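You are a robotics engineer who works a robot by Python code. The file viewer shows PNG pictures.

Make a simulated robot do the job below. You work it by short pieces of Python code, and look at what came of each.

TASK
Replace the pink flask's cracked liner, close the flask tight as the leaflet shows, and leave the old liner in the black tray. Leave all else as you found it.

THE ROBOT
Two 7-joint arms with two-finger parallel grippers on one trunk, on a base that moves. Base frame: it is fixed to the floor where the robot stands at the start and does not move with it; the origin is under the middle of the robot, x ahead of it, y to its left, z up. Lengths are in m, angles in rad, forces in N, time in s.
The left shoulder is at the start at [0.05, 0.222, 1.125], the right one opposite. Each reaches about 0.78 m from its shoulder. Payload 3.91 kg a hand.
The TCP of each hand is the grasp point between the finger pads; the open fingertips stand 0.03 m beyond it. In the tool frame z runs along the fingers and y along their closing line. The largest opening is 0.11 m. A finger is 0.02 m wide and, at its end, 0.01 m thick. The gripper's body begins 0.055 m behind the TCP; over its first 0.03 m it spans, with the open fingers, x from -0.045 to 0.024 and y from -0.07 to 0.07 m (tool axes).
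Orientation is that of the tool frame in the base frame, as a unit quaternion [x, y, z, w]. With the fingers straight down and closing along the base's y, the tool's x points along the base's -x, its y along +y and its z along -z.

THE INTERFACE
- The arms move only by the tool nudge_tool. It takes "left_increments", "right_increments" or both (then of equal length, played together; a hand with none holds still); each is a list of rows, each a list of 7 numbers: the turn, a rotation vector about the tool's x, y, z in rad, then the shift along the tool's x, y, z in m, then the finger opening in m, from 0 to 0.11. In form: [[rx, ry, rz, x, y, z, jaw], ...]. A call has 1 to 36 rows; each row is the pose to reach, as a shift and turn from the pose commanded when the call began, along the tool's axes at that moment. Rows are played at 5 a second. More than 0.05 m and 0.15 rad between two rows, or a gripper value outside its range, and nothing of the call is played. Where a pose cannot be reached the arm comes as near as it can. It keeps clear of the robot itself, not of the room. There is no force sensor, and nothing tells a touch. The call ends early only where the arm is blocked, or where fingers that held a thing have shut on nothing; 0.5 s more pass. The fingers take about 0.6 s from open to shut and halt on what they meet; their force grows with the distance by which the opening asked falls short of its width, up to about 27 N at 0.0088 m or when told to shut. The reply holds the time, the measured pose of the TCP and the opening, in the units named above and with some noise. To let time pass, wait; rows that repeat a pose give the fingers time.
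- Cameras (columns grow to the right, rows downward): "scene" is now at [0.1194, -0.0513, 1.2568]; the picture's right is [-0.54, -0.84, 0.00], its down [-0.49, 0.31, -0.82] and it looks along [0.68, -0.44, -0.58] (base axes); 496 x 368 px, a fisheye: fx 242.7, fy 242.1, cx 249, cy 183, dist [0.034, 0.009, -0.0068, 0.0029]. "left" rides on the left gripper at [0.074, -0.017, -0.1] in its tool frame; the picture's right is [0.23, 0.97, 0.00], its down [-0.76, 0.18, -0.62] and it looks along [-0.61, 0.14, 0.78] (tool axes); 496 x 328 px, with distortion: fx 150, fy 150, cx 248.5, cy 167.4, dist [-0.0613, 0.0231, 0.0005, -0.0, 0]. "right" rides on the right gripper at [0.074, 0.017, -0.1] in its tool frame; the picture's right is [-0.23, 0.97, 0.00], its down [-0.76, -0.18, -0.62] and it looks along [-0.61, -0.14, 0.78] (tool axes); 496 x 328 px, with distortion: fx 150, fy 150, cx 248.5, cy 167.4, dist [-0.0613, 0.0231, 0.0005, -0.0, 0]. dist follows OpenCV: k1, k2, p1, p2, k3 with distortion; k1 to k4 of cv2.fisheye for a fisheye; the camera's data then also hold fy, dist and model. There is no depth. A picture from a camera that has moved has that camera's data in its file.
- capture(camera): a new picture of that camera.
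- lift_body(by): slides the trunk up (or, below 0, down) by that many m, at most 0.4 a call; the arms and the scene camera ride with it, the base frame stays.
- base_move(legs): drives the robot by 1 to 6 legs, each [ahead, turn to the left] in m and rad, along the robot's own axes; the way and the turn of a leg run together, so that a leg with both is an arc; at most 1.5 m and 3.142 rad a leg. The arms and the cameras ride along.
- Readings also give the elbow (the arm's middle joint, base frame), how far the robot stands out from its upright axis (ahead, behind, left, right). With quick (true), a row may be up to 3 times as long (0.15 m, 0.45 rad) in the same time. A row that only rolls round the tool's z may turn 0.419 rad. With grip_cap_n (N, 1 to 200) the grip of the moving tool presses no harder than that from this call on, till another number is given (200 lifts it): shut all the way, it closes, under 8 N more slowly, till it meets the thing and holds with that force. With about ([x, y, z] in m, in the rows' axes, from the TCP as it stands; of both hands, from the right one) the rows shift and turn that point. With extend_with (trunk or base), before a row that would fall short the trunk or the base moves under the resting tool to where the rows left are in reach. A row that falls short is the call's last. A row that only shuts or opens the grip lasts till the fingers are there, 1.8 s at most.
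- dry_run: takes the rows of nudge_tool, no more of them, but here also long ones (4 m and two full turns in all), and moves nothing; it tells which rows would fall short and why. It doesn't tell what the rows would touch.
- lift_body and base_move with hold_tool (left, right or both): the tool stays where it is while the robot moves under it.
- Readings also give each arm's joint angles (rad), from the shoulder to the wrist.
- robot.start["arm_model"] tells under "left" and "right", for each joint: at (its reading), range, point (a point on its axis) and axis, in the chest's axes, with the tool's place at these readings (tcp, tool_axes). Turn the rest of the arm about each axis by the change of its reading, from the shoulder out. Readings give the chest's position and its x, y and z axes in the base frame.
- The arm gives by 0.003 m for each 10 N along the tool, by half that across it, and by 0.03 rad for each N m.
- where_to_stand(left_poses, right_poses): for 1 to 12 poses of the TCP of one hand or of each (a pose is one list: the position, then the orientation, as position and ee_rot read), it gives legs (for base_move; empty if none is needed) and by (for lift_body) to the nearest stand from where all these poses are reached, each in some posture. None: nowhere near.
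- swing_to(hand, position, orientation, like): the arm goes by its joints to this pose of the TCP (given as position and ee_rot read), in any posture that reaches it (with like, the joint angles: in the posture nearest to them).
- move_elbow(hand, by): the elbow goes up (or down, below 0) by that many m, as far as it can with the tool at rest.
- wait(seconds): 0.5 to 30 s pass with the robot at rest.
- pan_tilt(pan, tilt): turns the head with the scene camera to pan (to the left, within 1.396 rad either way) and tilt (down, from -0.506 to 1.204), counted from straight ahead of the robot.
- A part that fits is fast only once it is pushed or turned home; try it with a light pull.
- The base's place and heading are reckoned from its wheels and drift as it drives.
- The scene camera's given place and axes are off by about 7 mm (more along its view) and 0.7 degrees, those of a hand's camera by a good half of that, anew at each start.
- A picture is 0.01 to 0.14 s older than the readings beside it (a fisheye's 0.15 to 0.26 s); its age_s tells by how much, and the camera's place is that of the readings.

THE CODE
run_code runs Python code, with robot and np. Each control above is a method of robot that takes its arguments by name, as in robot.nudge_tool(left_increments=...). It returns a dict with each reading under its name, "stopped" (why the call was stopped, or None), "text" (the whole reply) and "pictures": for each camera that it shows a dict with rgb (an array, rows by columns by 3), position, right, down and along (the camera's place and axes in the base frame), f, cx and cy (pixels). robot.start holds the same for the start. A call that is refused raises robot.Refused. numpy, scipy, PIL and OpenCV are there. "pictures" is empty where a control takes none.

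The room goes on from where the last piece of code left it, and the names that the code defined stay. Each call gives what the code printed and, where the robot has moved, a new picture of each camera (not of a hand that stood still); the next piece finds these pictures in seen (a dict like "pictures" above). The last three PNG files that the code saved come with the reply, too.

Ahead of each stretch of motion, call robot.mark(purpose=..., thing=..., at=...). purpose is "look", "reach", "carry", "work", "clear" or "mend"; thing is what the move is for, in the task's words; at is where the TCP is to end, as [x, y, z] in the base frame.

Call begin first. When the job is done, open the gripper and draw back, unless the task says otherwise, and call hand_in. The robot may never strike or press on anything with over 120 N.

Request:
begin()

```text
The code runs in /workdir/runs/start0.
clock: 0.0
left_position: [0.3415, -0.007, 1.0419]
left_ee_rot: [0.0, 1.0, 0.0, 0.0]
left_width: 0.1099
left_joint angles: [1.862, 0.265, -1.51, 1.845, -1.262, 1.623, -1.545]
left_elbow: [0.3272, 0.2812, 1.2101]
right_position: [0.2713, -0.3788, 1.0846]
right_ee_rot: [0.0, 1.0, 0.0, 0.0]
right_width: 0.1101
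right_joint angles: [0.796, 1.649, -0.246, 2.169, -1.19, 1.983, -2.503]
right_elbow: [0.0489, -0.5177, 1.1503]
trunk travel left (down, up): [-0.367, 0.116]
robot x, y, heading: [0.0004, 0.0003, -0.001]
stands out: [0.399, 0.293, 0.331, 0.583]
chest position: [-0.0008, 0.0003, 1.1243]
chest axes: [[1.0, 0.0, 0.0], [0.0, 1.0, 0.0], [0.0, 0.0, 1.0]]
head pan, tilt: [-0.574, 0.618]
at 0 s; pictures: scene, right, left
```

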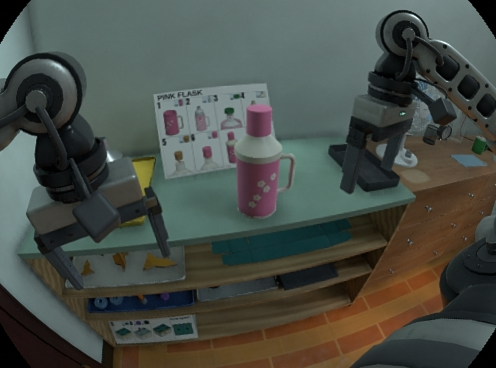

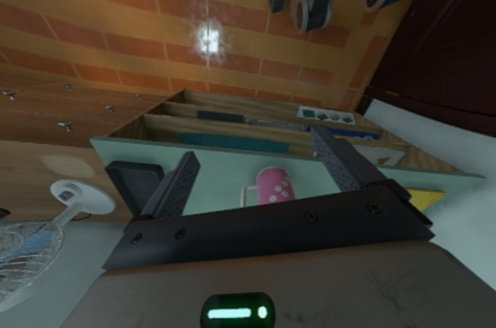

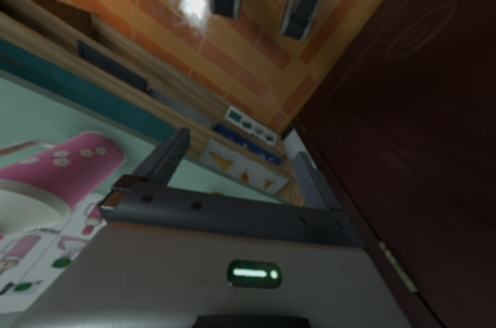

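```python
from PIL import Image
import cv2
print(robot.start.keys())
print(robot.start['arm_model'])
P=robot.start['pictures']
for k,v in P.items():
    print(k,{a:b for a,b in v.items() if a!='rgb'})
def crop(p,box,s,name):
    im=Image.fromarray(np.asarray(p['rgb'] if isinstance(p,dict) else p).astype(np.uint8)).crop(box)
    im=im.resize((int(im.width*s),int(im.height*s)),Image.BICUBIC); im.save(name)
crop(P['scene'],(140,70,310,230),6,'a.png')
crop(P['scene'],(0,0,496,368),3,'b.png')
```

```text
dict_keys(['stopped', 'text', 'clock', 'left_position', 'left_ee_rot', 'left_width', 'left_joint angles', 'left_elbow', 'right_position', 'right_ee_rot', 'right_width', 'right_joint angles', 'right_elbow', 'trunk travel left (down, up)', 'robot x, y, heading', 'stands out', 'chest position', 'chest axes', 'head pan, tilt', 'pictures', 'arm_model'])
{'left': {'at': [1.86192, 0.26477, -1.51023, 1.84499, -1.26257, 1.62368, -1.54444], 'range': [[-1.15192, 2.96706], [-0.40143, 2.56563], [-2.56563, 2.56563], [0.03491, 2.51327], [-2.86234, 2.86234], [-2.00713, 2.00713], [-3.00197, 3.00197]], 'point': [[0.05, 0.1578, 0.0], [0.05, 0.2222, 0.0], [0.1325, 0.2456, 0.0247], [0.3298, 0.2808, 0.0851], [0.3464, 0.1887, 0.0961], [0.3413, -0.0068, 0.1064], [0.3413, -0.0068, 0.0514]], 'axis': [[0.0, -1.0, 0.0], [-0.2871, 0.0, 0.9579], [-0.9245, -0.2616, -0.2771], [0.3018, -0.0585, -0.9516], [0.0262, 0.9983, -0.053], [0.9997, -0.0262, -0.0001], [0.0001, 0.0001, 1.0]], 'slides': [False, False, False, False, False, False, False], 'tcp': [0.3413, -0.0069, -0.0836], 'tool_axes': [[-1.0, -0.0001, 0.0001], [-0.0001, 1.0, -0.0001], [-0.0001, -0.0001, -1.0]]}, 'right': {'at': [0.79587, 1.64951, -0.24679, 2.16962, -1.19031, 1.98287, -2.50298], 'range': [[-1.15192, 2.96706], [-0.40143, 2.56563], [-2.56563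, 2.56563], [0.03491, 2.51327], [-2.86234, 2.86234], [-2.00713, 2.00713], [-3.00197, 3.00197]], 'point': [[0.05, -0.1578, 0.0], [0.05, -0.2222, 0.0], [0.045, -0.3112, 0.0049], [0.0503, -0.5193, 0.0268], [0.1268, -0.4857, 0.0705], [0.2709, -0.3787, 0.149], [0.2709, -0.3787, 0.094]], 'axis': [[0.0, -1.0, 0.0], [-0.6997, 0.0, -0.7145], [-0.0562, -0.9969, 0.055], [-0.5198, 0.0762, 0.8509], [0.7358, 0.5461, 0.4005], [-0.5961, 0.8029, 0.0004], [-0.0001, 0.0004, -1.0]], 'slides': [False, False, False, False, False, False, False], 'tcp': [0.2709, -0.3786, -0.041], 'tool_axes': [[-1.0, 0.0, 0.0001], [0.0, 1.0, 0.0004], [-0.0001, 0.0004, -1.0]]}}
scene {'position': array([ 0.1194, -0.0513,  1.2568]), 'right': array([-0.5432, -0.8396,  0.    ]), 'down': array([-0.4863,  0.3146, -0.8152]), 'along': array([ 0.6844, -0.4428, -0.5792]), 'f': 242.7, 'cx': 249.0, 'cy': 183.0, 'fy': 242.1, 'dist': array([ 0.034 ,  0.009 , -0.0068,  0.0029]), 'model': 'fisheye', 'age_s': 0.205}
right {'position': array([ 0.1971, -0.3609,  1.1843]), 'right': array([2.273e-01, 9.738e-01, 5.000e-04]), 'down': array([ 0.7623, -0.1782,  0.6222]), 'along': array([ 0.6061, -0.1411, -0.7828]), 'f': 150.0, 'cx': 248.5, 'cy': 167.4, 'fy': 150.0, 'dist': array([-0.0613,  0.0231,  0.0005, -0.    ,  0.    ]), 'model': 'radial', 'age_s': 0.024}
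left {'position': array([ 0.2672, -0.0239,  1.1393]), 'right': array([-2.270e-01,  9.739e-01,  1.000e-04]), 'down': array([0.7621, 0.1775, 0.6227]), 'along': array([ 0.6064,  0.1415, -0.7825]), 'f': 150.0, 'cx': 248.5, 'cy': 167.4, 'fy': 150.0, 'dist': array([-0.0613,  0.0231,  0.0005, -0.    ,  0.    ]), 'model': 'radial', 'age_s': 0.031}
at 0 s; pictures: a.png, b.png
```

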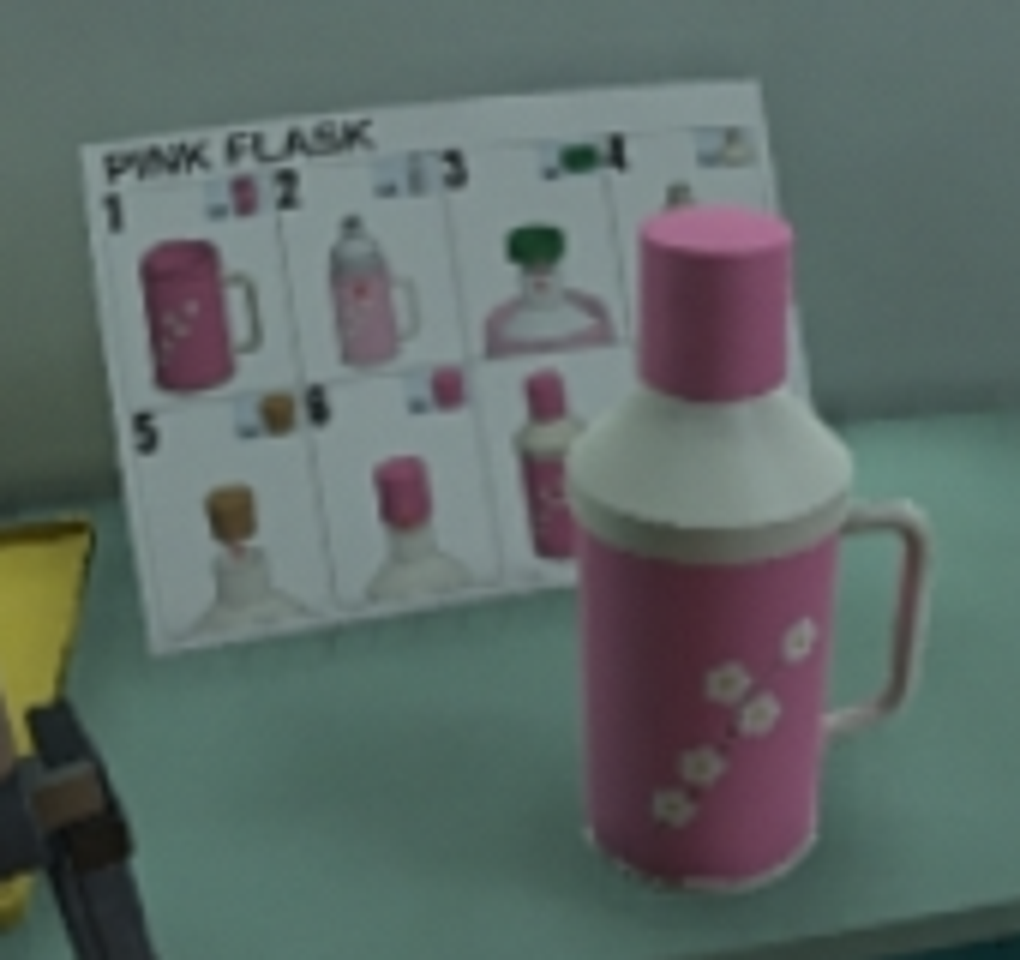

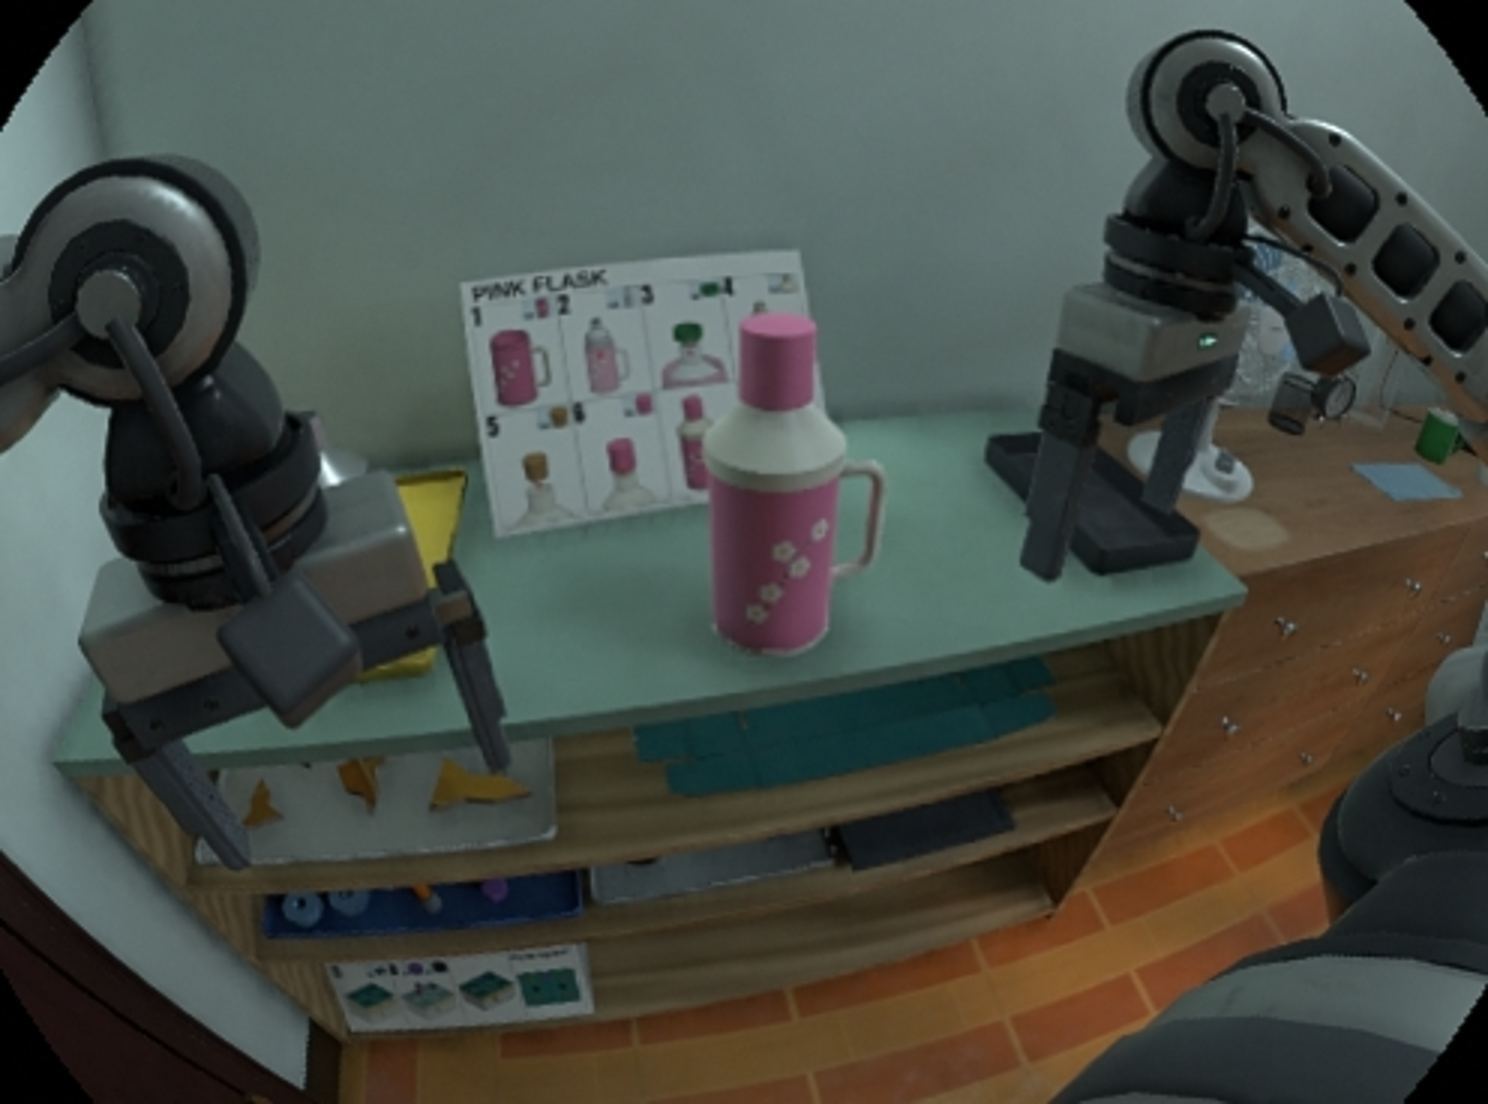

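```python
from scipy.spatial.transform import Rotation as R
np.set_printoptions(precision=4,suppress=True,linewidth=150)
def K(p): return np.array([[p['f'],0,p['cx']],[0,p['fy'],p['cy']],[0,0,1.]])
def axes(p): return np.stack([p['right'],p['down'],p['along']],1)
def ray(p,uv):
    pt=np.array(uv,float).reshape(-1,1,2)
    if p['model']=='fisheye': n=cv2.fisheye.undistortPoints(pt,K(p),np.array(p['dist'],float))
    else: n=cv2.undistortPointsIter(pt,K(p),np.array(p['dist'],float),None,None,(cv2.TERM_CRITERIA_COUNT|cv2.TERM_CRITERIA_EPS,100,1e-9))
    n=n.reshape(-1,2); d=np.c_[n,np.ones(len(n))]@axes(p).T
    d/=np.linalg.norm(d,axis=1,keepdims=True)
    return d[0] if np.ndim(uv)==1 else d
def proj(p,X):
    X=np.array(X,float); one=X.ndim==1
    c=(X.reshape(-1,3)-p['position'])@axes(p)
    if p['model']=='fisheye':
        r=np.hypot(c[:,0],c[:,1]); th=np.arctan2(r,c[:,2]); k=p['dist']
        td=th*(1+k[0]*th**2+k[1]*th**4+k[2]*th**6+k[3]*th**8); s=td/np.maximum(r,1e-9)
        uv=np.c_[p['f']*c[:,0]*s+p['cx'],p['fy']*c[:,1]*s+p['cy']]
    else:
        uv=cv2.projectPoints(c.reshape(-1,1,3),np.zeros(3),np.zeros(3),K(p),np.array(p['dist'],float))[0].reshape(-1,2)
        uv[c[:,2]<0.005]=np.nan
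    return uv[0] if one else uv
def onz(p,uv,z):
    d=ray(p,uv); return p['position']+d*((z-p['position'][2])/d[...,2])[...,None]
def tri(obs):
    A=np.zeros((3,3));b=np.zeros(3)
    for p,uv in obs:
        d=ray(p,uv);M=np.eye(3)-np.outer(d,d);A+=M;b+=M@p['position']
    X=np.linalg.solve(A,b)
    return X,[np.round(proj(p,X)-uv,1) for p,uv in obs]
def cap(cam,n=6):
    ps=[robot.capture(camera=cam)['pictures'][cam] for i in range(n)]
    p=dict(ps[-1]); p['rgb']=np.mean([q['rgb'].astype(float) for q in ps],0)
    for k in ['position','right','down','along']: p[k]=np.mean([q[k] for q in ps],0)
    return p
def show(p,box,s,name,gain=1.0,gamma=1.0,grid=True,pts=None,lines=None):
    from PIL import ImageDraw
    a=np.clip((np.clip(p['rgb']/255.*gain,0,1))**gamma*255,0,255).astype(np.uint8)
    im=Image.fromarray(a).crop(box); im=im.resize((int(im.width*s),int(im.height*s)),Image.LANCZOS)
    d=ImageDraw.Draw(im)
    f=lambda u,v:((u-box[0]+.5)*s,(v-box[1]+.5)*s)
    if grid:
        st=10 if s>=5 else 20
        for u in range((box[0]//st+1)*st,box[2],st):
            x=f(u,0)[0]; d.line([x,0,x,8],fill='yellow'); d.text((x+2,8),str(u),fill='yellow')
        for v in range((box[1]//st+1)*st,box[3],st):
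            y=f(0,v)[1]; d.line([0,y,8,y],fill='yellow'); d.text((10,y-5),str(v),fill='yellow')
    if pts is not None:
        for u,v in pts:
            if np.isfinite(u) and abs(u)<1e4 and abs(v)<1e4:
                x,y=f(u,v); d.ellipse([x-1.2,y-1.2,x+1.2,y+1.2],fill='cyan')
    im.save(name)
S0=cap('scene',10);L0=cap('left');R0=cap('right')
show(S0,(145,75,285,185),9,'a.png',1.4)
show(L0,(0,0,496,328),3,'b.png',1.5,.8)
show(R0,(0,0,496,328),3,'c.png',1.5,.8)
print(robot.capture(camera='scene')['text'])
```

```text
taken
at 0 s; pictures: a.png, b.png, c.png
```

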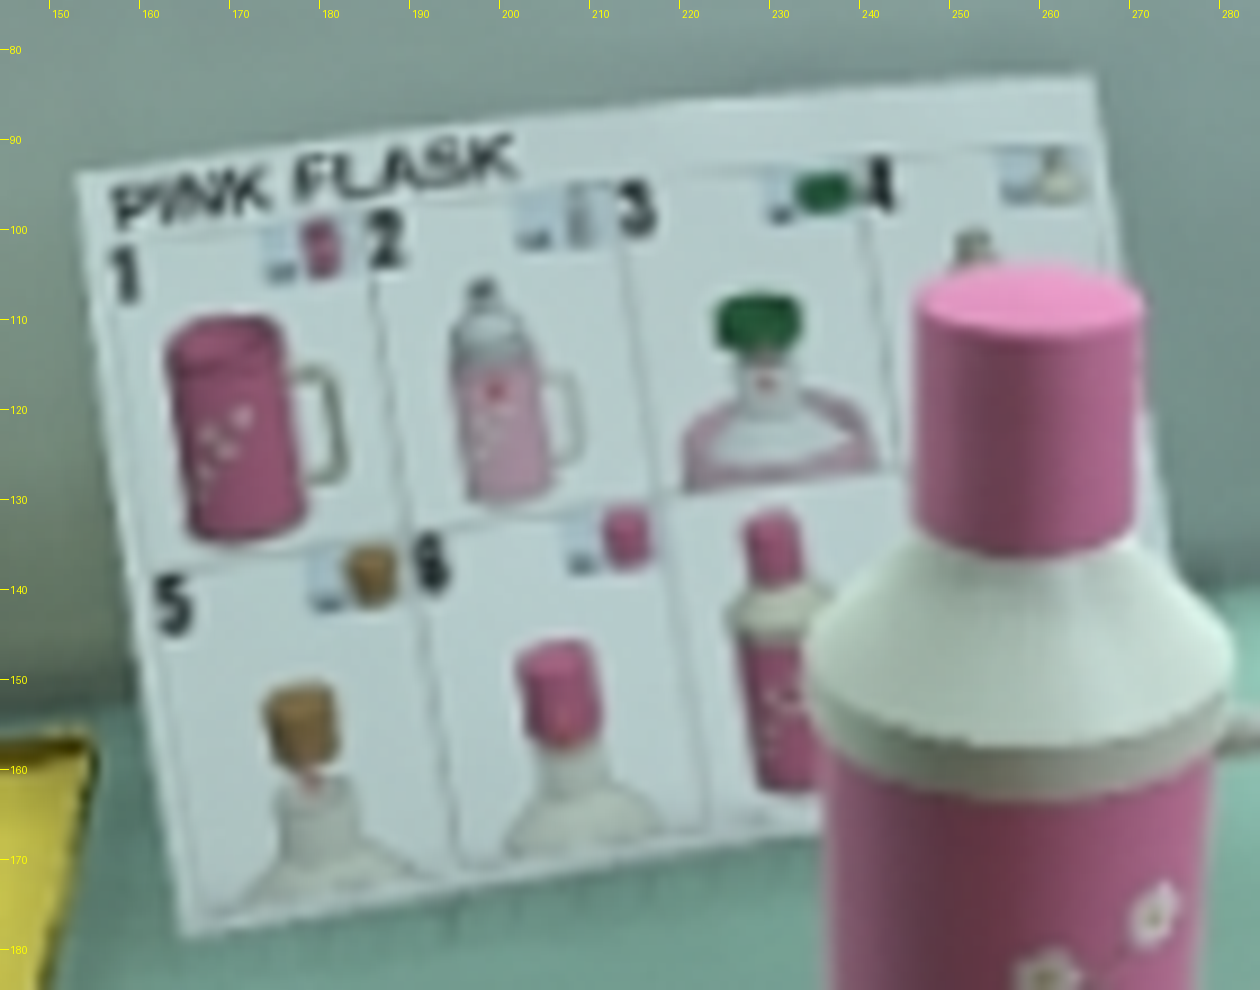

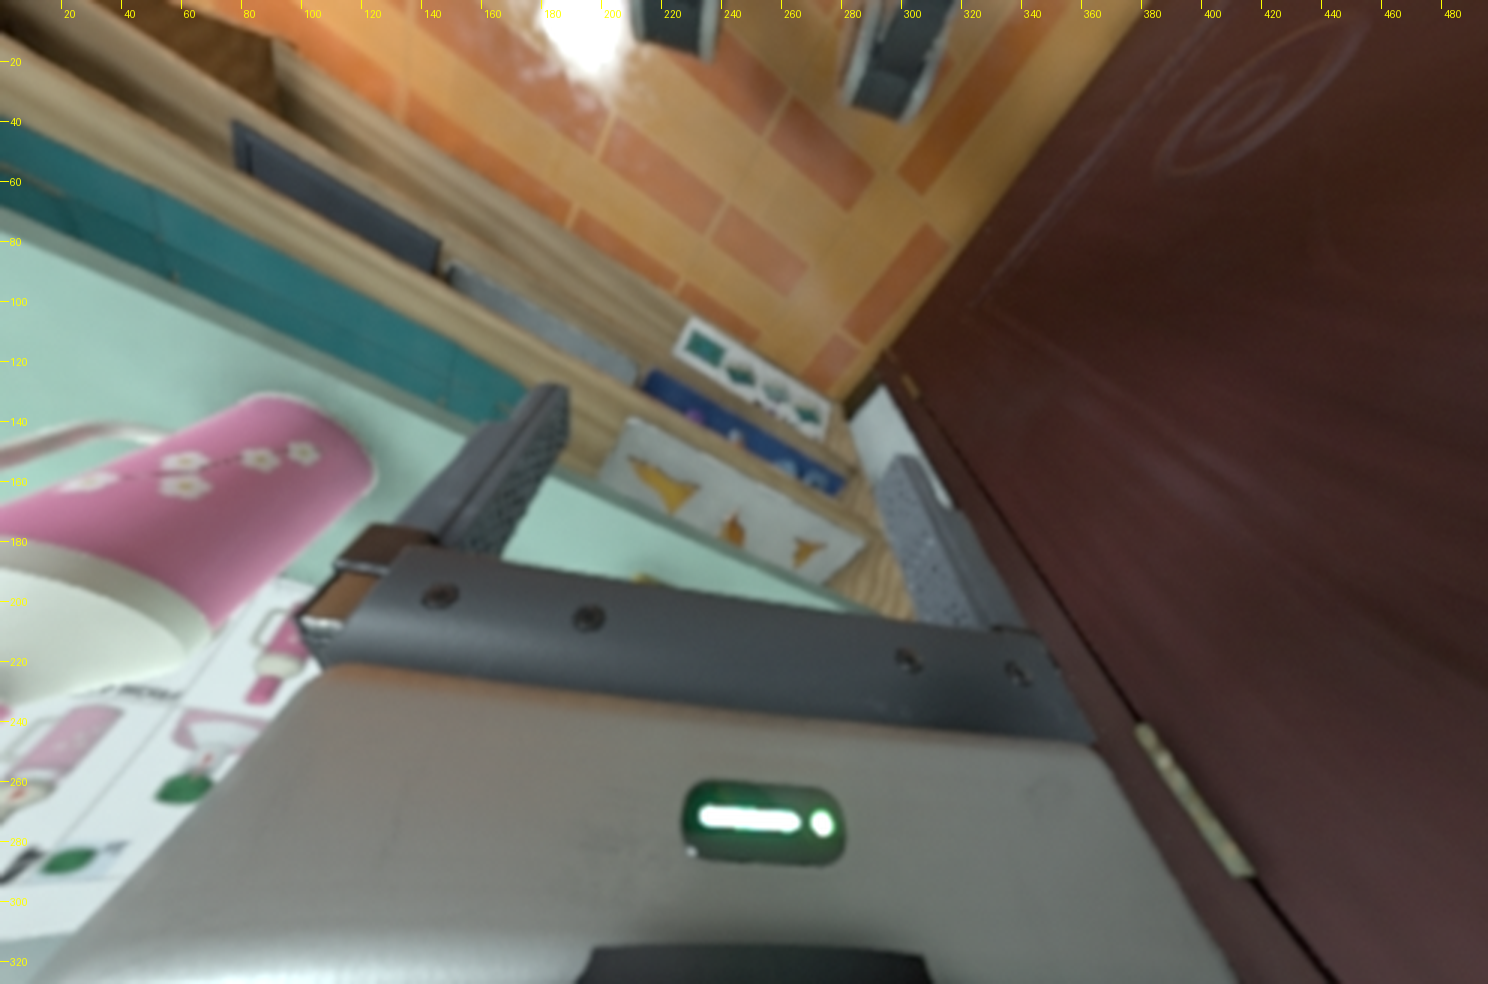

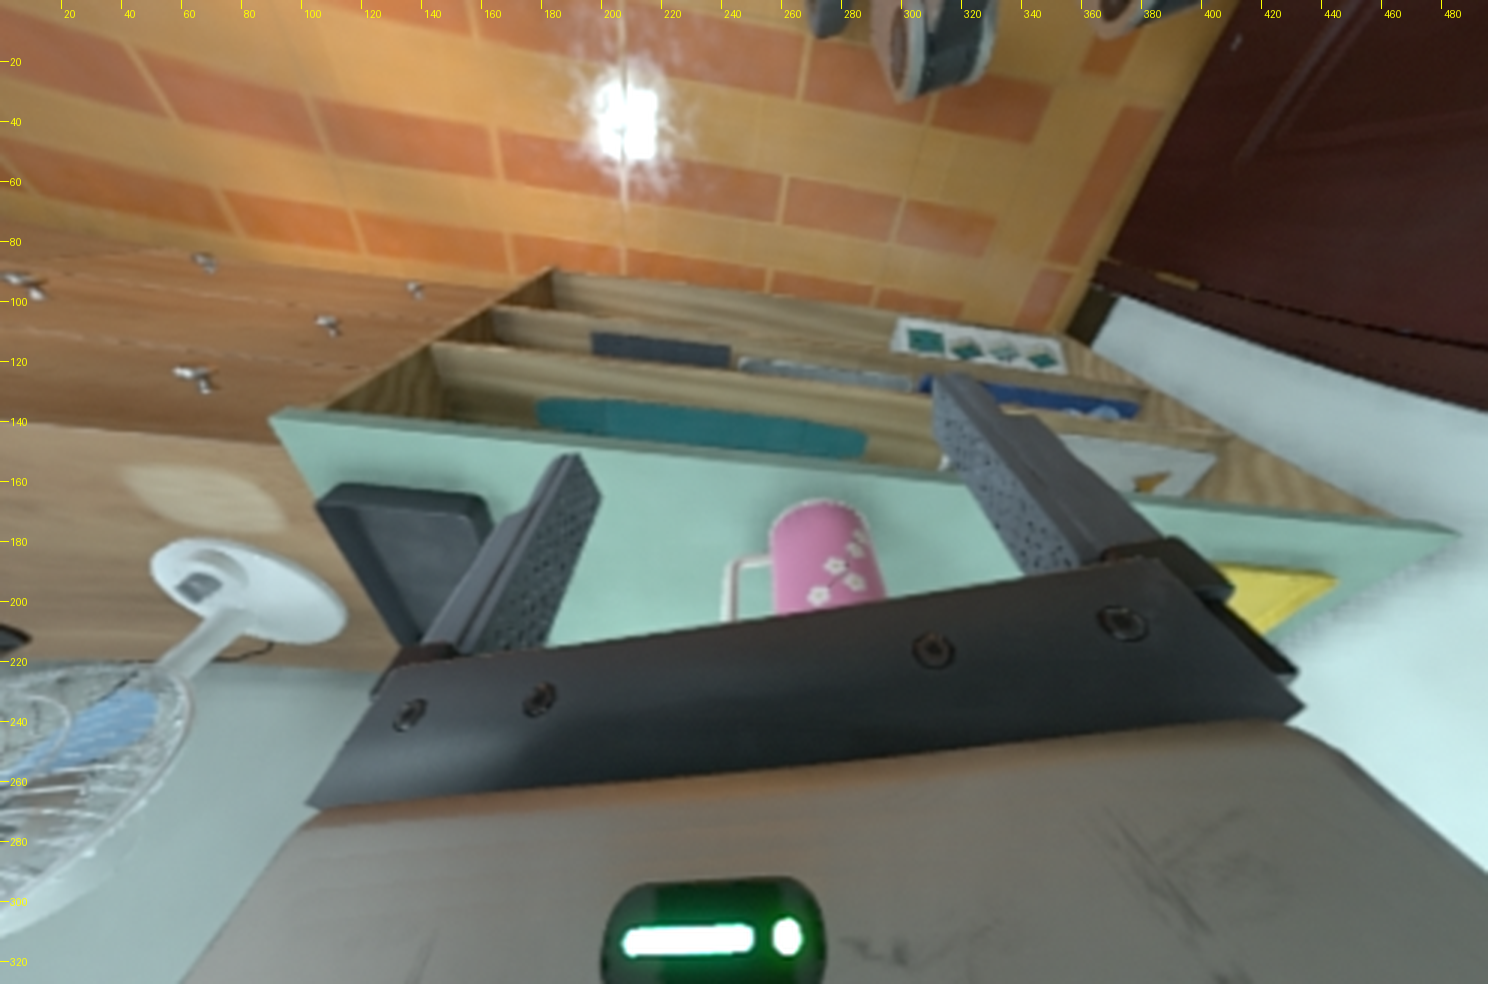

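```python
show(L0,(0,180,120,320),7,'a.png',1.3,1,grid=False)
Image.open('a.png').rotate(180).save('a.png')
show(S0,(220,95,310,230),8,'b.png',1.4)
show(S0,(0,120,180,290),6,'c.png',1.6,.8)
print('right corner',tri([(S0,(415,196)),(R0,(89.5,139.5))]))
print('left corner',tri([(S0,(18,253.5)),(R0,(486.5,178))]))
for nm,a,b,c in [('f1',(252,203.7),(100.7,150.7),(286,179)),('f2',(256.5,197),(86,152.7),(284.3,182.7)),('f3',(266,188.5),(61,153.7),(277.5,187.8)),('f4',(260.8,183.3),(61,161.7),(283.7,193)),('f5',(273,176),(29,159.7),(272.7,197.7))]:
    print(nm,tri([(S0,a),(L0,b),(R0,c)]))
```

```text
right corner (array([ 0.2957, -0.9246,  0.7531]), [array([0., 0.]), array([0.1, 0. ])])
left corner (array([0.7249, 0.3629, 0.8022]), [array([-0.1, -0.2]), array([-0.1, -0.1])])
f1 (array([ 0.5213, -0.3202,  0.8504]), [array([-0.1, -1. ]), array([0.3, 0.2]), array([-0.1, -1. ])])
f2 (array([ 0.5129, -0.3288,  0.8741]), [array([ 0.1, -0.9]), array([0.5, 0.1]), array([-0. , -0.7])])
f3 (array([ 0.505 , -0.3511,  0.897 ]), [array([-0.1, -0.9]), array([ 0.5, -0.1]), array([-0. , -0.6])])
f4 (array([ 0.5093, -0.3377,  0.9149]), [array([-0. , -0.7]), array([0.3, 0.1]), array([-0.1, -0.7])])
f5 (array([ 0.5031, -0.3685,  0.9284]), [array([-0.4, -0.6]), array([-0.9,  0.7]), array([-0.2, -1.2])])
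at 0 s; pictures: a.png, b.png, c.png
```

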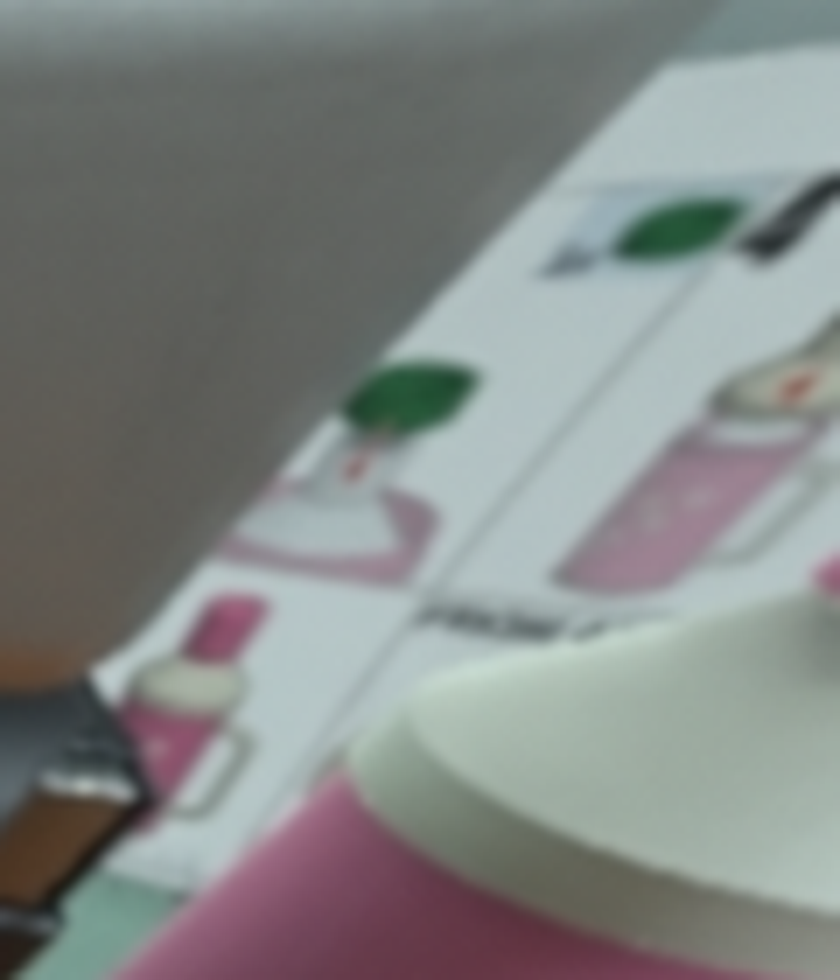

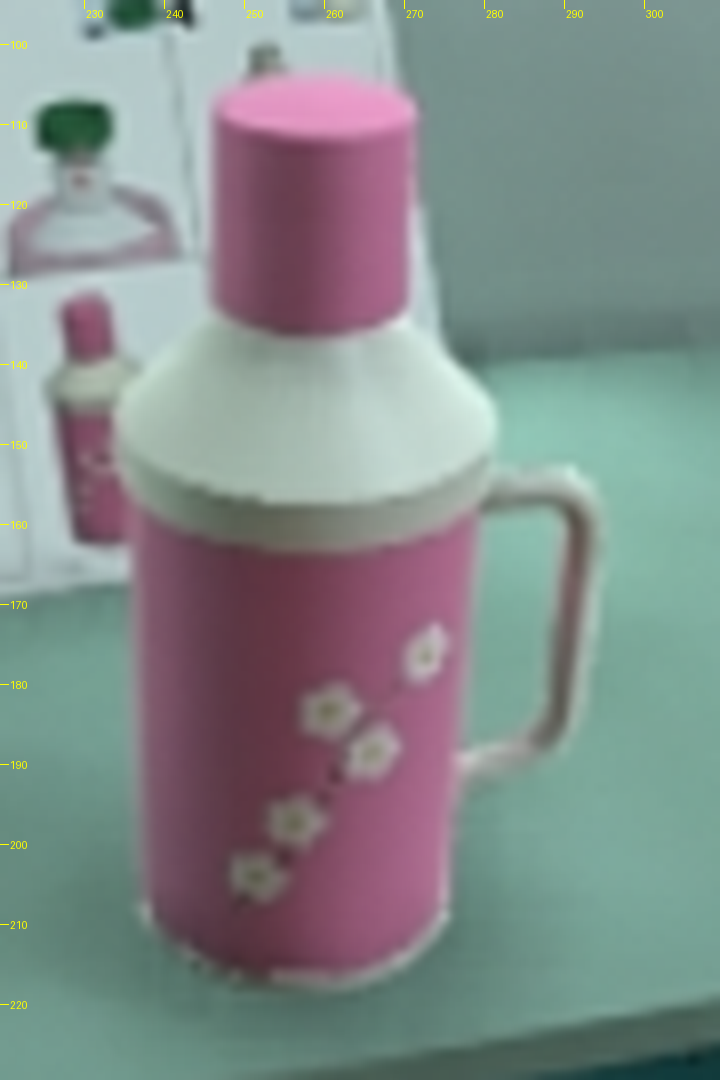

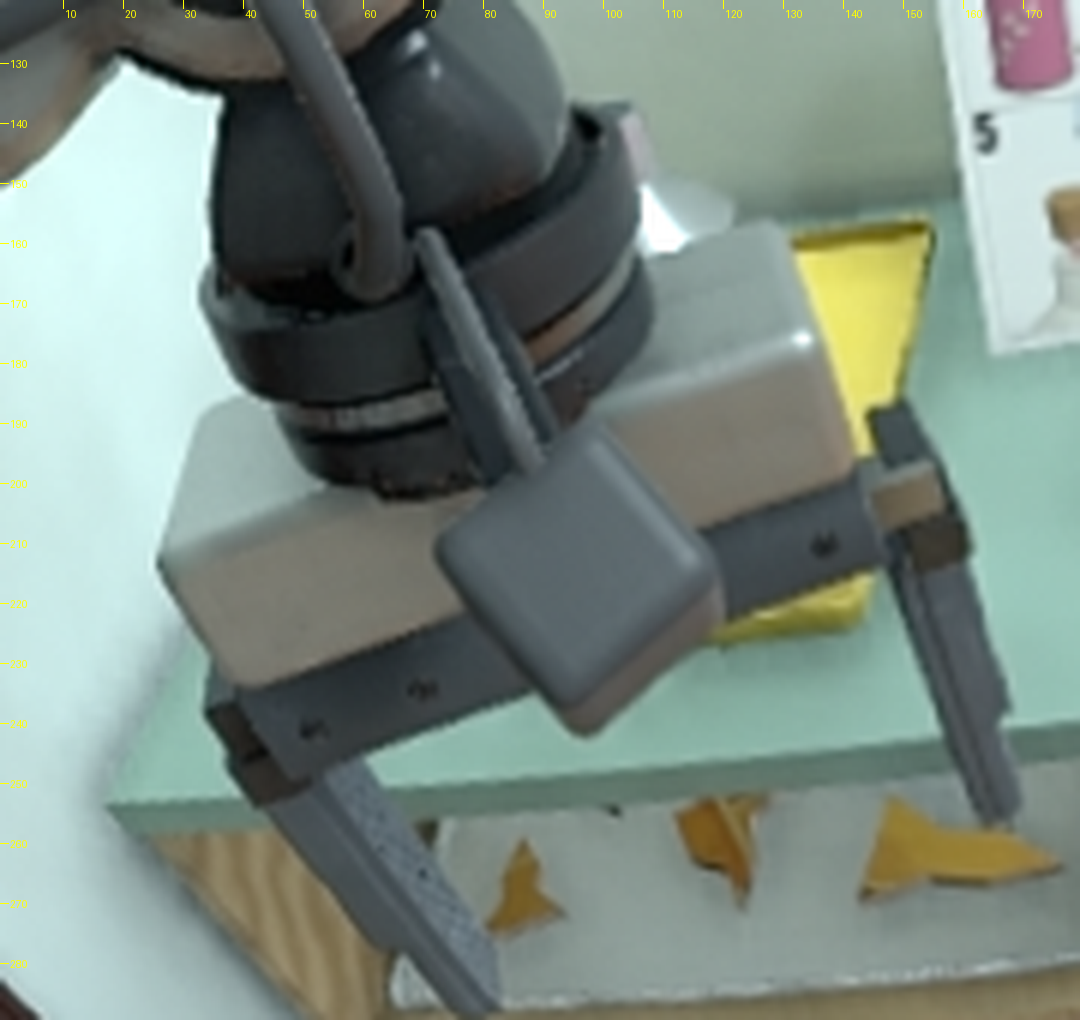

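```python
from scipy.optimize import least_squares
for z in (0.79,0.80,0.81):
    print(z,'edge S',onz(S0,[(18,253.5),(100,248),(180,240.5),(290,221.5),(415,196)],z)[:,:2].tolist())
    print('edge R',onz(R0,[(486.5,178),(300,157.5),(89.5,139.5)],z)[:,:2].round(3).tolist())
    print('edge L',onz(L0,[(0,76.5),(130,134),(280,203)],z)[:,:2].round(3).tolist())
print('wheels',onz(L0,[(225,19),(292,39)],0.08),onz(R0,[(315,29),(378,8)],0.08))
print('black tray',onz(S0,[(329,146),(365,185),(399,178)],0.83),onz(R0,[(105,169),(160,172)],0.83))
print('yellow',onz(S0,[(155,157),(143,221)],0.815),onz(R0,[(445,193)],0.815))
print('leaflet',onz(S0,[(164.5,178.5),(235,167)],0.80))
print('back',onz(S0,[(140,155),(290,140)],0.80))
print('shelf foot',onz(S0,[(352,305),(116,349)],0.0),onz(R0,[(184,89),(354,110)],0.0))
print('door',onz(L0,[(375,0),(297,115)],0.0))
def circ(c,r,z,n=48):
    a=np.linspace(0,2*np.pi,n,endpoint=False); return np.c_[c[0]+r*np.cos(a),c[1]+r*np.sin(a),np.full(n,z)]
def linedist(p,uv,c):
    d=ray(p,uv); h=d[:2]/np.linalg.norm(d[:2]); v=np.array(c)-p['position'][:2]
    return abs(h[0]*v[1]-h[1]*v[0])
obs=[(S0,(236,165)),(S0,(278.8,165)),(S0,(237.3,200)),(S0,(276,200)),(L0,(10,165)),(L0,(60,143)),(L0,(110,176)),(L0,(80,200)),(R0,(257.3,195)),(R0,(293,193))]
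s=least_squares(lambda x:[linedist(p,uv,x[:2])-x[2] for p,uv in obs],[.55,-.355,.05]);print(s.x,s.fun)
c=s.x[:2]
def zr(p,uvl,uvr,c):
    out=[]
    for uv in (uvl,uvr):
        d=ray(p,uv);t=((c-p['position'][:2])@d[:2])/(d[:2]@d[:2]);X=p['position']+t*d;out.append((np.linalg.norm(X[:2]-c),X[2]))
    return np.array(out)
for nm,a,b in [('cuptop',(246.2,108.5),(271.6,108.5)),('cupbot',(245.8,131.5),(270.5,131.5)),('shtop',(233.7,147),(281.6,147.5)),('shbot',(234,152),(281,153)),('base',(237,207),(275.5,207.5))]:
    print(nm,zr(S0,a,b,c).round(4).tolist())
print('handle',tri([(S0,(288,187.5)),(R0,(243,187.5)),(L0,(38,142.5))]))
```

```text
0.79 edge S [[0.7401779480358153, 0.373624321248572], [0.6348453501230813, 0.08963458078599044], [0.5526612731301321, -0.12057485244765953], [0.4559146096441974, -0.4032973877048634], [0.2828962995036351, -0.8606281249271373]]
edge R [[0.743, 0.387], [0.5, -0.262], [0.287, -0.876]]
edge L [[0.425, -0.491], [0.5, -0.286], [0.675, 0.191]]
0.8 edge S [[0.7268793630307635, 0.3645214009133412], [0.6238032475069056, 0.08661541667318003], [0.5433797548539938, -0.1190908153343849], [0.4487056419997202, -0.3957567410102433], [0.27939380808324876, -0.843290333047807]]
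edge R [[0.729, 0.368], [0.493, -0.264], [0.285, -0.863]]
edge L [[0.421, -0.478], [0.493, -0.278], [0.663, 0.185]]
0.81 edge S [[0.7135807780257117, 0.3554184805781104], [0.61276114489073, 0.08359625256036961], [0.5340982365778556, -0.11760677822111028], [0.441496674355243, -0.38821609431562326], [0.2758913166628624, -0.8259525411684766]]
edge R [[0.715, 0.349], [0.485, -0.267], [0.283, -0.85]]
edge L [[0.416, -0.465], [0.486, -0.271], [0.652, 0.178]]
wheels [[ 0.1611 -0.173   0.08  ]
 [ 0.1564  0.1956  0.08  ]] [[0.1791 0.0232 0.08  ]
 [0.1757 0.3342 0.08  ]]
black tray [[ 0.6657 -0.7929  0.83  ]
 [ 0.4115 -0.6851  0.83  ]
 [ 0.3603 -0.8412  0.83  ]] [[ 0.3741 -0.8679  0.83  ]
 [ 0.4258 -0.7007  0.83  ]]
yellow [[ 0.9903 -0.1751  0.815 ]
 [ 0.6479 -0.05    0.815 ]] [[0.7724 0.2691 0.815 ]]
leaflet [[ 0.841  -0.1692  0.8   ]
 [ 0.77   -0.4123  0.8   ]]
back [[ 1.0793 -0.1263  0.8   ]
 [ 0.8377 -0.7328  0.8   ]]
shelf foot [[ 0.2831 -0.8523  0.    ]
 [ 0.7311  0.3716  0.    ]] [[ 0.3002 -0.8646  0.    ]
 [ 0.738   0.3721  0.    ]]
door [[-0.088   0.5714  0.    ]
 [ 0.5649  0.4279  0.    ]]
[ 0.5589 -0.3618  0.0545] [ 0.001   0.0004  0.0009  0.0007 -0.0014  0.0008  0.0016 -0.0028 -0.0004 -0.0007]
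cuptop [[0.0283, 1.0841], [0.0297, 1.0853]]
cupbot [[0.0296, 1.0263], [0.0294, 1.0276]]
shtop [[0.0596, 0.9865], [0.0585, 0.9878]]
shbot [[0.0593, 0.9725], [0.0581, 0.9724]]
base [[0.057, 0.7914], [0.0557, 0.7929]]
handle (array([ 0.5378, -0.4587,  0.8389]), [array([-0. , -1.4]), array([ 0. , -1.1]), array([1., 0.])])
at 0 s; pictures: none, as the robot has not moved
```

```python
AM=robot.start['arm_model']
def fk(h,q,allp=False):
    m=AM[h];Rm=np.eye(3);t=np.zeros(3);pts=[]
    for i in range(7):
        a=np.array(m['axis'][i]);a=a/np.linalg.norm(a);p=np.array(m['point'][i])
        pts.append(Rm@p+t)
        Ri=cv2.Rodrigues(a*(q[i]-m['at'][i]))[0]
        t=t+Rm@(p-Ri@p);Rm=Rm@Ri
    T=Rm@np.array(m['tool_axes']).T;pos=Rm@np.array(m['tcp'])+t
    return (pos,T,np.array(pts)) if allp else (pos,T)
def Rz(a): return R.from_rotvec([0,0,a]).as_matrix()
def ik(h,pos,T,q0,chest,head,w=0.002):
    p=Rz(-head)@(np.array(pos)-chest);Tt=Rz(-head)@T;rg=np.array(AM[h]['range'])
    def f(q):
        a,b=fk(h,q);return np.r_[a-p,0.3*R.from_matrix(b@Tt.T).as_rotvec(),w*(q-q0)]
    s=least_squares(f,np.clip(q0,rg[:,0]+.03,rg[:,1]-.03),bounds=(rg[:,0]+.02,rg[:,1]-.02))
    return s.x,np.linalg.norm(s.fun[:6])
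H=-0.354; nn=np.array([np.cos(H),np.sin(H),0]); tt=np.array([-np.sin(H),np.cos(H),0]); ez=np.array([0,0,1.])
def W(n,t,z): return n*nn+t*tt+z*ez
def NT(p): p=np.array(p,float); return np.stack([p@nn,p@tt,p@ez],-1)
D0=np.diag([-1.,1,-1])
def down(yaw): return Rz(H+yaw)@D0
def side(az,pitch):
    z=Rz(H+az)@np.array([np.cos(pitch),0,-np.sin(pitch)]);x=Rz(H+az)@np.array([np.sin(pitch),0,np.cos(pitch)]);return np.stack([x,np.cross(z,x),z],1)
qL=np.array(AM['left']['at']);qR=np.array(AM['right']['at'])
for n0,t0,hd in [(0.25,-0.11,H),(0.25,-0.06,-0.59),(0.26,-0.09,-0.45)]:
    ch=W(n0,t0,1.224);print(n0,t0,hd)
    for nm,h,p,T in [('cup','left',W(.649,-.146,1.06),down(0)),('up','left',W(.649,-.146,1.26),down(0)),('new','left',W(.72,.25,1.02),down(0)),('new2','left',W(.72,.43,1.02),down(0)),('park','left',W(.64,.05,.83),down(0)),
        ('handle','right',W(.662,-.24,.94),side(1.71,0)),('handle30','right',W(.662,-.24,.94),side(1.71,.5)),('handle30f','right',W(.662,-.24,.94),side(1.71,.5)@Rz(np.pi)),('Rup','right',W(.649,-.146,1.26),down(0)),('tray','right',W(.73,-.585,1.02),down(0))]:
        q,e=ik(h,p,T,qL if h=='left' else qR,ch,hd);print(' ',nm,q.round(2),round(e,4))
```

```text
0.25 -0.11 -0.354
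  cup [ 1.72  0.15 -1.65  1.61 -1.43  1.51 -1.69] 0.0
  up [ 2.03  0.08 -1.41  1.31 -1.16  1.86 -1.81] 0.0
  new [ 1.66  1.08 -1.73  1.57 -1.53  1.48 -2.66] 0.0
  new2 [ 1.7   1.24 -1.81  1.31 -1.57  1.45 -2.98] 0.0463
  park [ 1.35  0.66 -1.99  1.77 -1.89  1.08 -1.91] 0.0
  handle [ 0.42  0.63 -0.62  1.3  -0.79  1.41 -1.75] 0.0
  handle30 [ 0.52  0.76 -0.68  1.6  -1.21  1.27 -1.37] 0.0
  handle30f [ 1.72  0.7  -2.55  1.59 -2.84 -0.81 -2.35] 0.0096
  Rup [ 1.91  0.28 -1.25  1.5  -1.24  1.99 -1.8 ] 0.0001
  tray [ 1.55  1.16 -1.58  1.3  -1.59  1.53 -2.98] 0.01
0.25 -0.06 -0.59
  cup [ 1.72  0.29 -1.66  1.7  -1.43  1.51 -1.51] 0.0
  up [ 2.04  0.22 -1.43  1.4  -1.14  1.86 -1.63] 0.0
  new [ 1.67  1.42 -1.73  1.85 -1.57  1.51 -2.47] 0.0
  new2 [ 1.45  1.61 -1.5   1.5  -1.59  1.52 -2.98] 0.0157
  park [ 1.32  0.83 -2.    1.93 -1.99  1.08 -1.66] 0.0
  handle [ 0.66  0.34 -0.64  0.91 -0.97  1.7  -1.76] 0.0001
  handle30 [ 0.72  0.49 -0.75  1.28 -1.29  1.52 -1.49] 0.0
  handle30f [ 1.67  0.41 -2.55  1.28 -2.84 -1.07 -2.3 ] 0.0039
  Rup [ 1.91  0.12 -1.25  1.35 -1.3   1.99 -2.04] 0.0001
  tray [ 1.61  0.81 -1.71  1.11 -1.57  1.44 -2.98] 0.0542
0.26 -0.09 -0.45
  cup [ 1.72  0.21 -1.65  1.69 -1.43  1.5  -1.58] 0.0
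  up [ 2.04  0.14 -1.41  1.39 -1.14  1.86 -1.7 ] 0.0
  new [ 1.67  1.25 -1.73  1.74 -1.55  1.49 -2.56] 0.0
  new2 [ 1.78  1.42 -1.87  1.42 -1.57  1.48 -2.98] 0.0305
  park [ 1.34  0.74 -2.    1.88 -1.95  1.08 -1.77] 0.0
  handle [ 0.49  0.55 -0.64  1.22 -0.84  1.5  -1.74] 0.0
  handle30 [ 0.58  0.68 -0.71  1.53 -1.24  1.36 -1.4 ] 0.0
  handle30f [ 1.71  0.61 -2.55  1.52 -2.84 -0.88 -2.34] 0.0097
  Rup [ 1.91  0.23 -1.24  1.49 -1.25  1.99 -1.85] 0.0001
  tray [ 1.59  1.04 -1.65  1.25 -1.58  1.5  -2.98] 0.0232
at 0 s; pictures: none, as the robot has not moved
```

```python
robot.mark(purpose='reach',thing='pink flask',at=W(0.59,-0.11,1.142).tolist())
r=robot.lift_body(by=0.10);print(r['stopped'])
r=robot.base_move(legs=[[0.02,-0.80],[0.225,0],[0.025,0.43]]);print(r['stopped'])
robot.mark(purpose='look',thing='pink flask and liners',at=list(r['left_position']))
r=robot.pan_tilt(pan=0.1,tilt=0.75);print(r['text'])
S1=cap('scene',8);show(S1,(0,0,496,368),3,'a.png',1.4,.9)
```

```text
None
None
clock: 8.5
left_position: [0.5091, -0.3135, 1.1406]
left_ee_rot: [0.187, 0.982, 0.0, 0.0]
left_width: 0.1099
left_joint angles: [1.862, 0.267, -1.511, 1.847, -1.262, 1.621, -1.545]
left_elbow: [0.6042, -0.0419, 1.3086]
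right_position: [0.3084, -0.6356, 1.1833]
right_ee_rot: [0.186, 0.982, -0.001, 0.0]
right_width: 0.1101
right_joint angles: [0.805, 1.649, -0.257, 2.169, -1.192, 1.983, -2.503]
right_elbow: [0.0517, -0.6856, 1.2525]
trunk travel left (down, up): [-0.467, 0.016]
robot x, y, heading: [0.1915, -0.1854, -0.375]
stands out: [0.398, 0.293, 0.331, 0.583]
chest position: [0.1938, -0.1829, 1.2253]
chest axes: [[0.9307, -0.3659, 0.0], [0.3659, 0.9307, 0.0], [0.0, 0.0, 1.0]]
head pan, tilt: [0.098, 0.75]
at 8 s; pictures: scene, right, left, a.png
```

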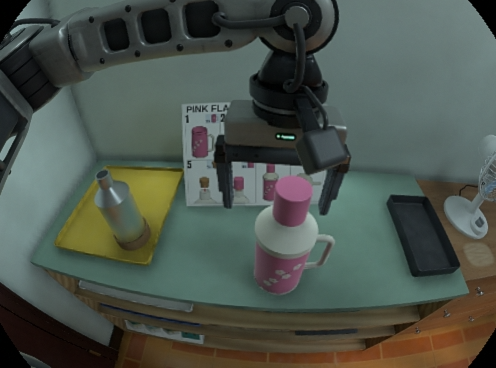

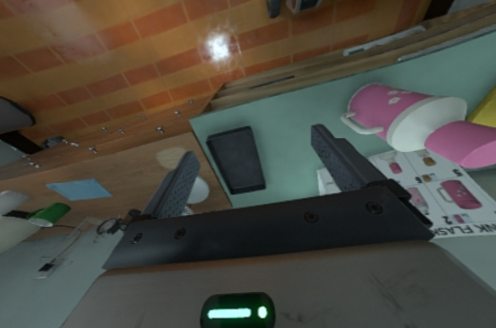

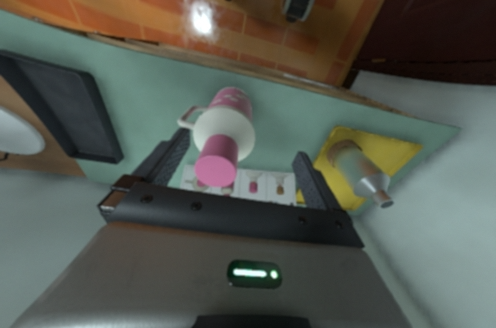

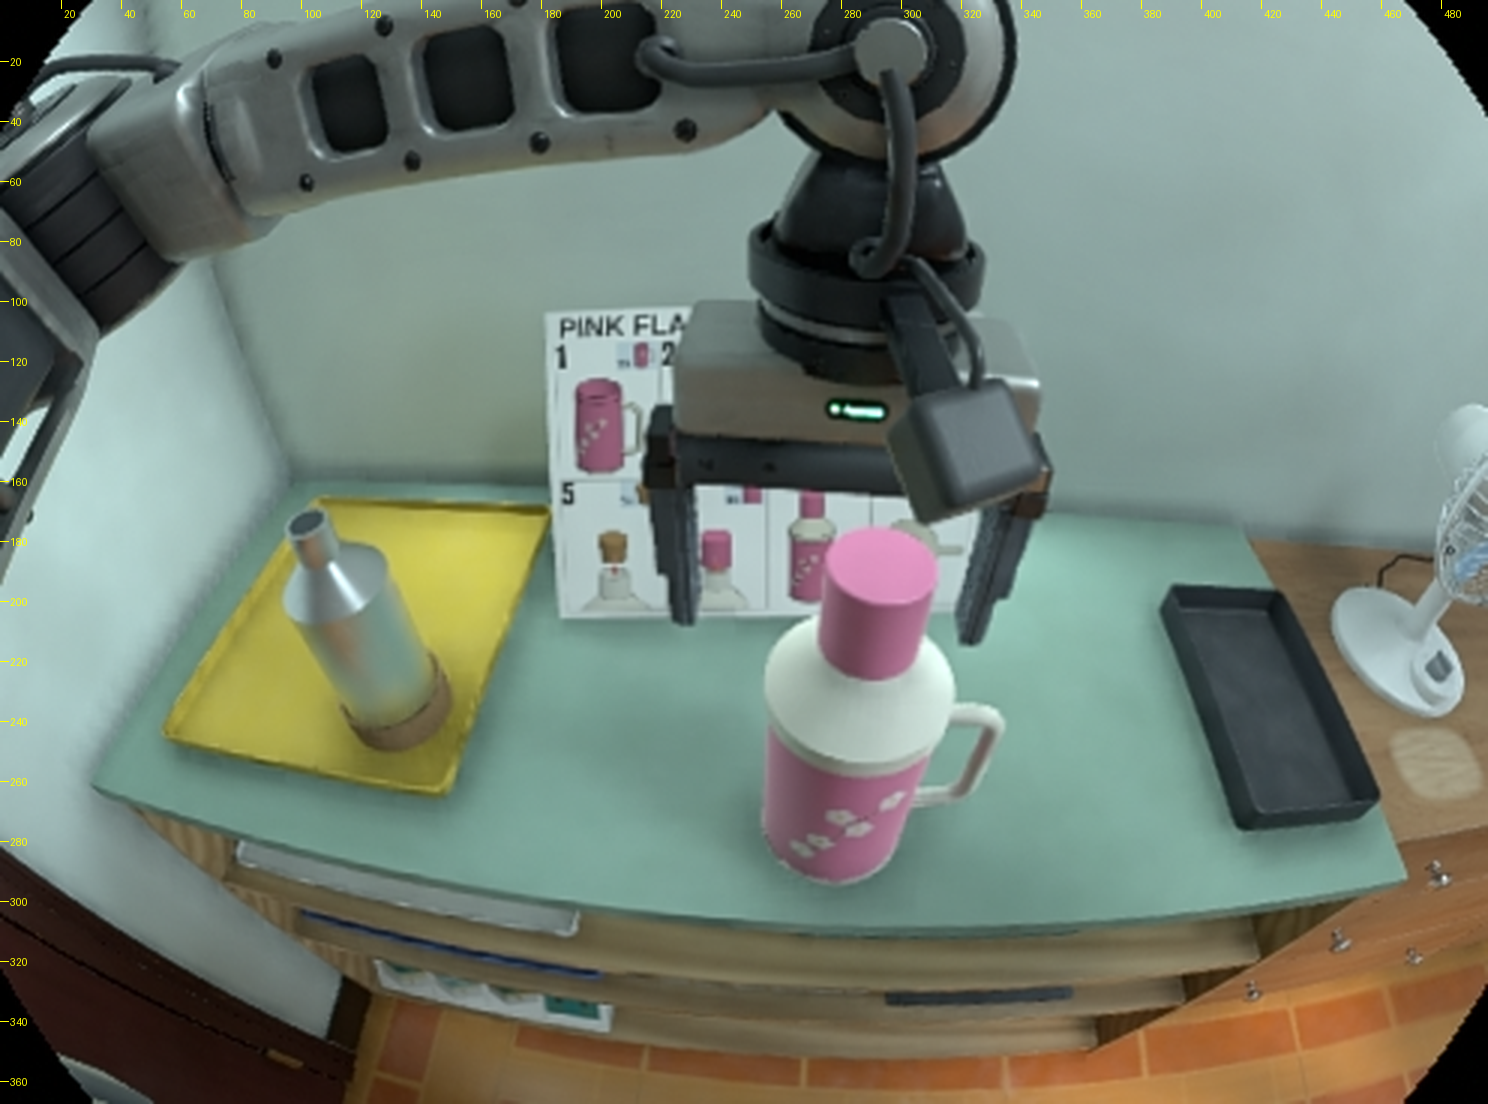

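```python
L1=cap('left',8);R1=cap('right',8)
show(S1,(240,165,350,300),8,'a.png',1.3)
show(L1,(165,75,275,200),8,'b.png',1.4)
show(R1,(330,70,496,245),7,'c.png',1.4)
```

```text
at 8 s; pictures: a.png, b.png, c.png
```

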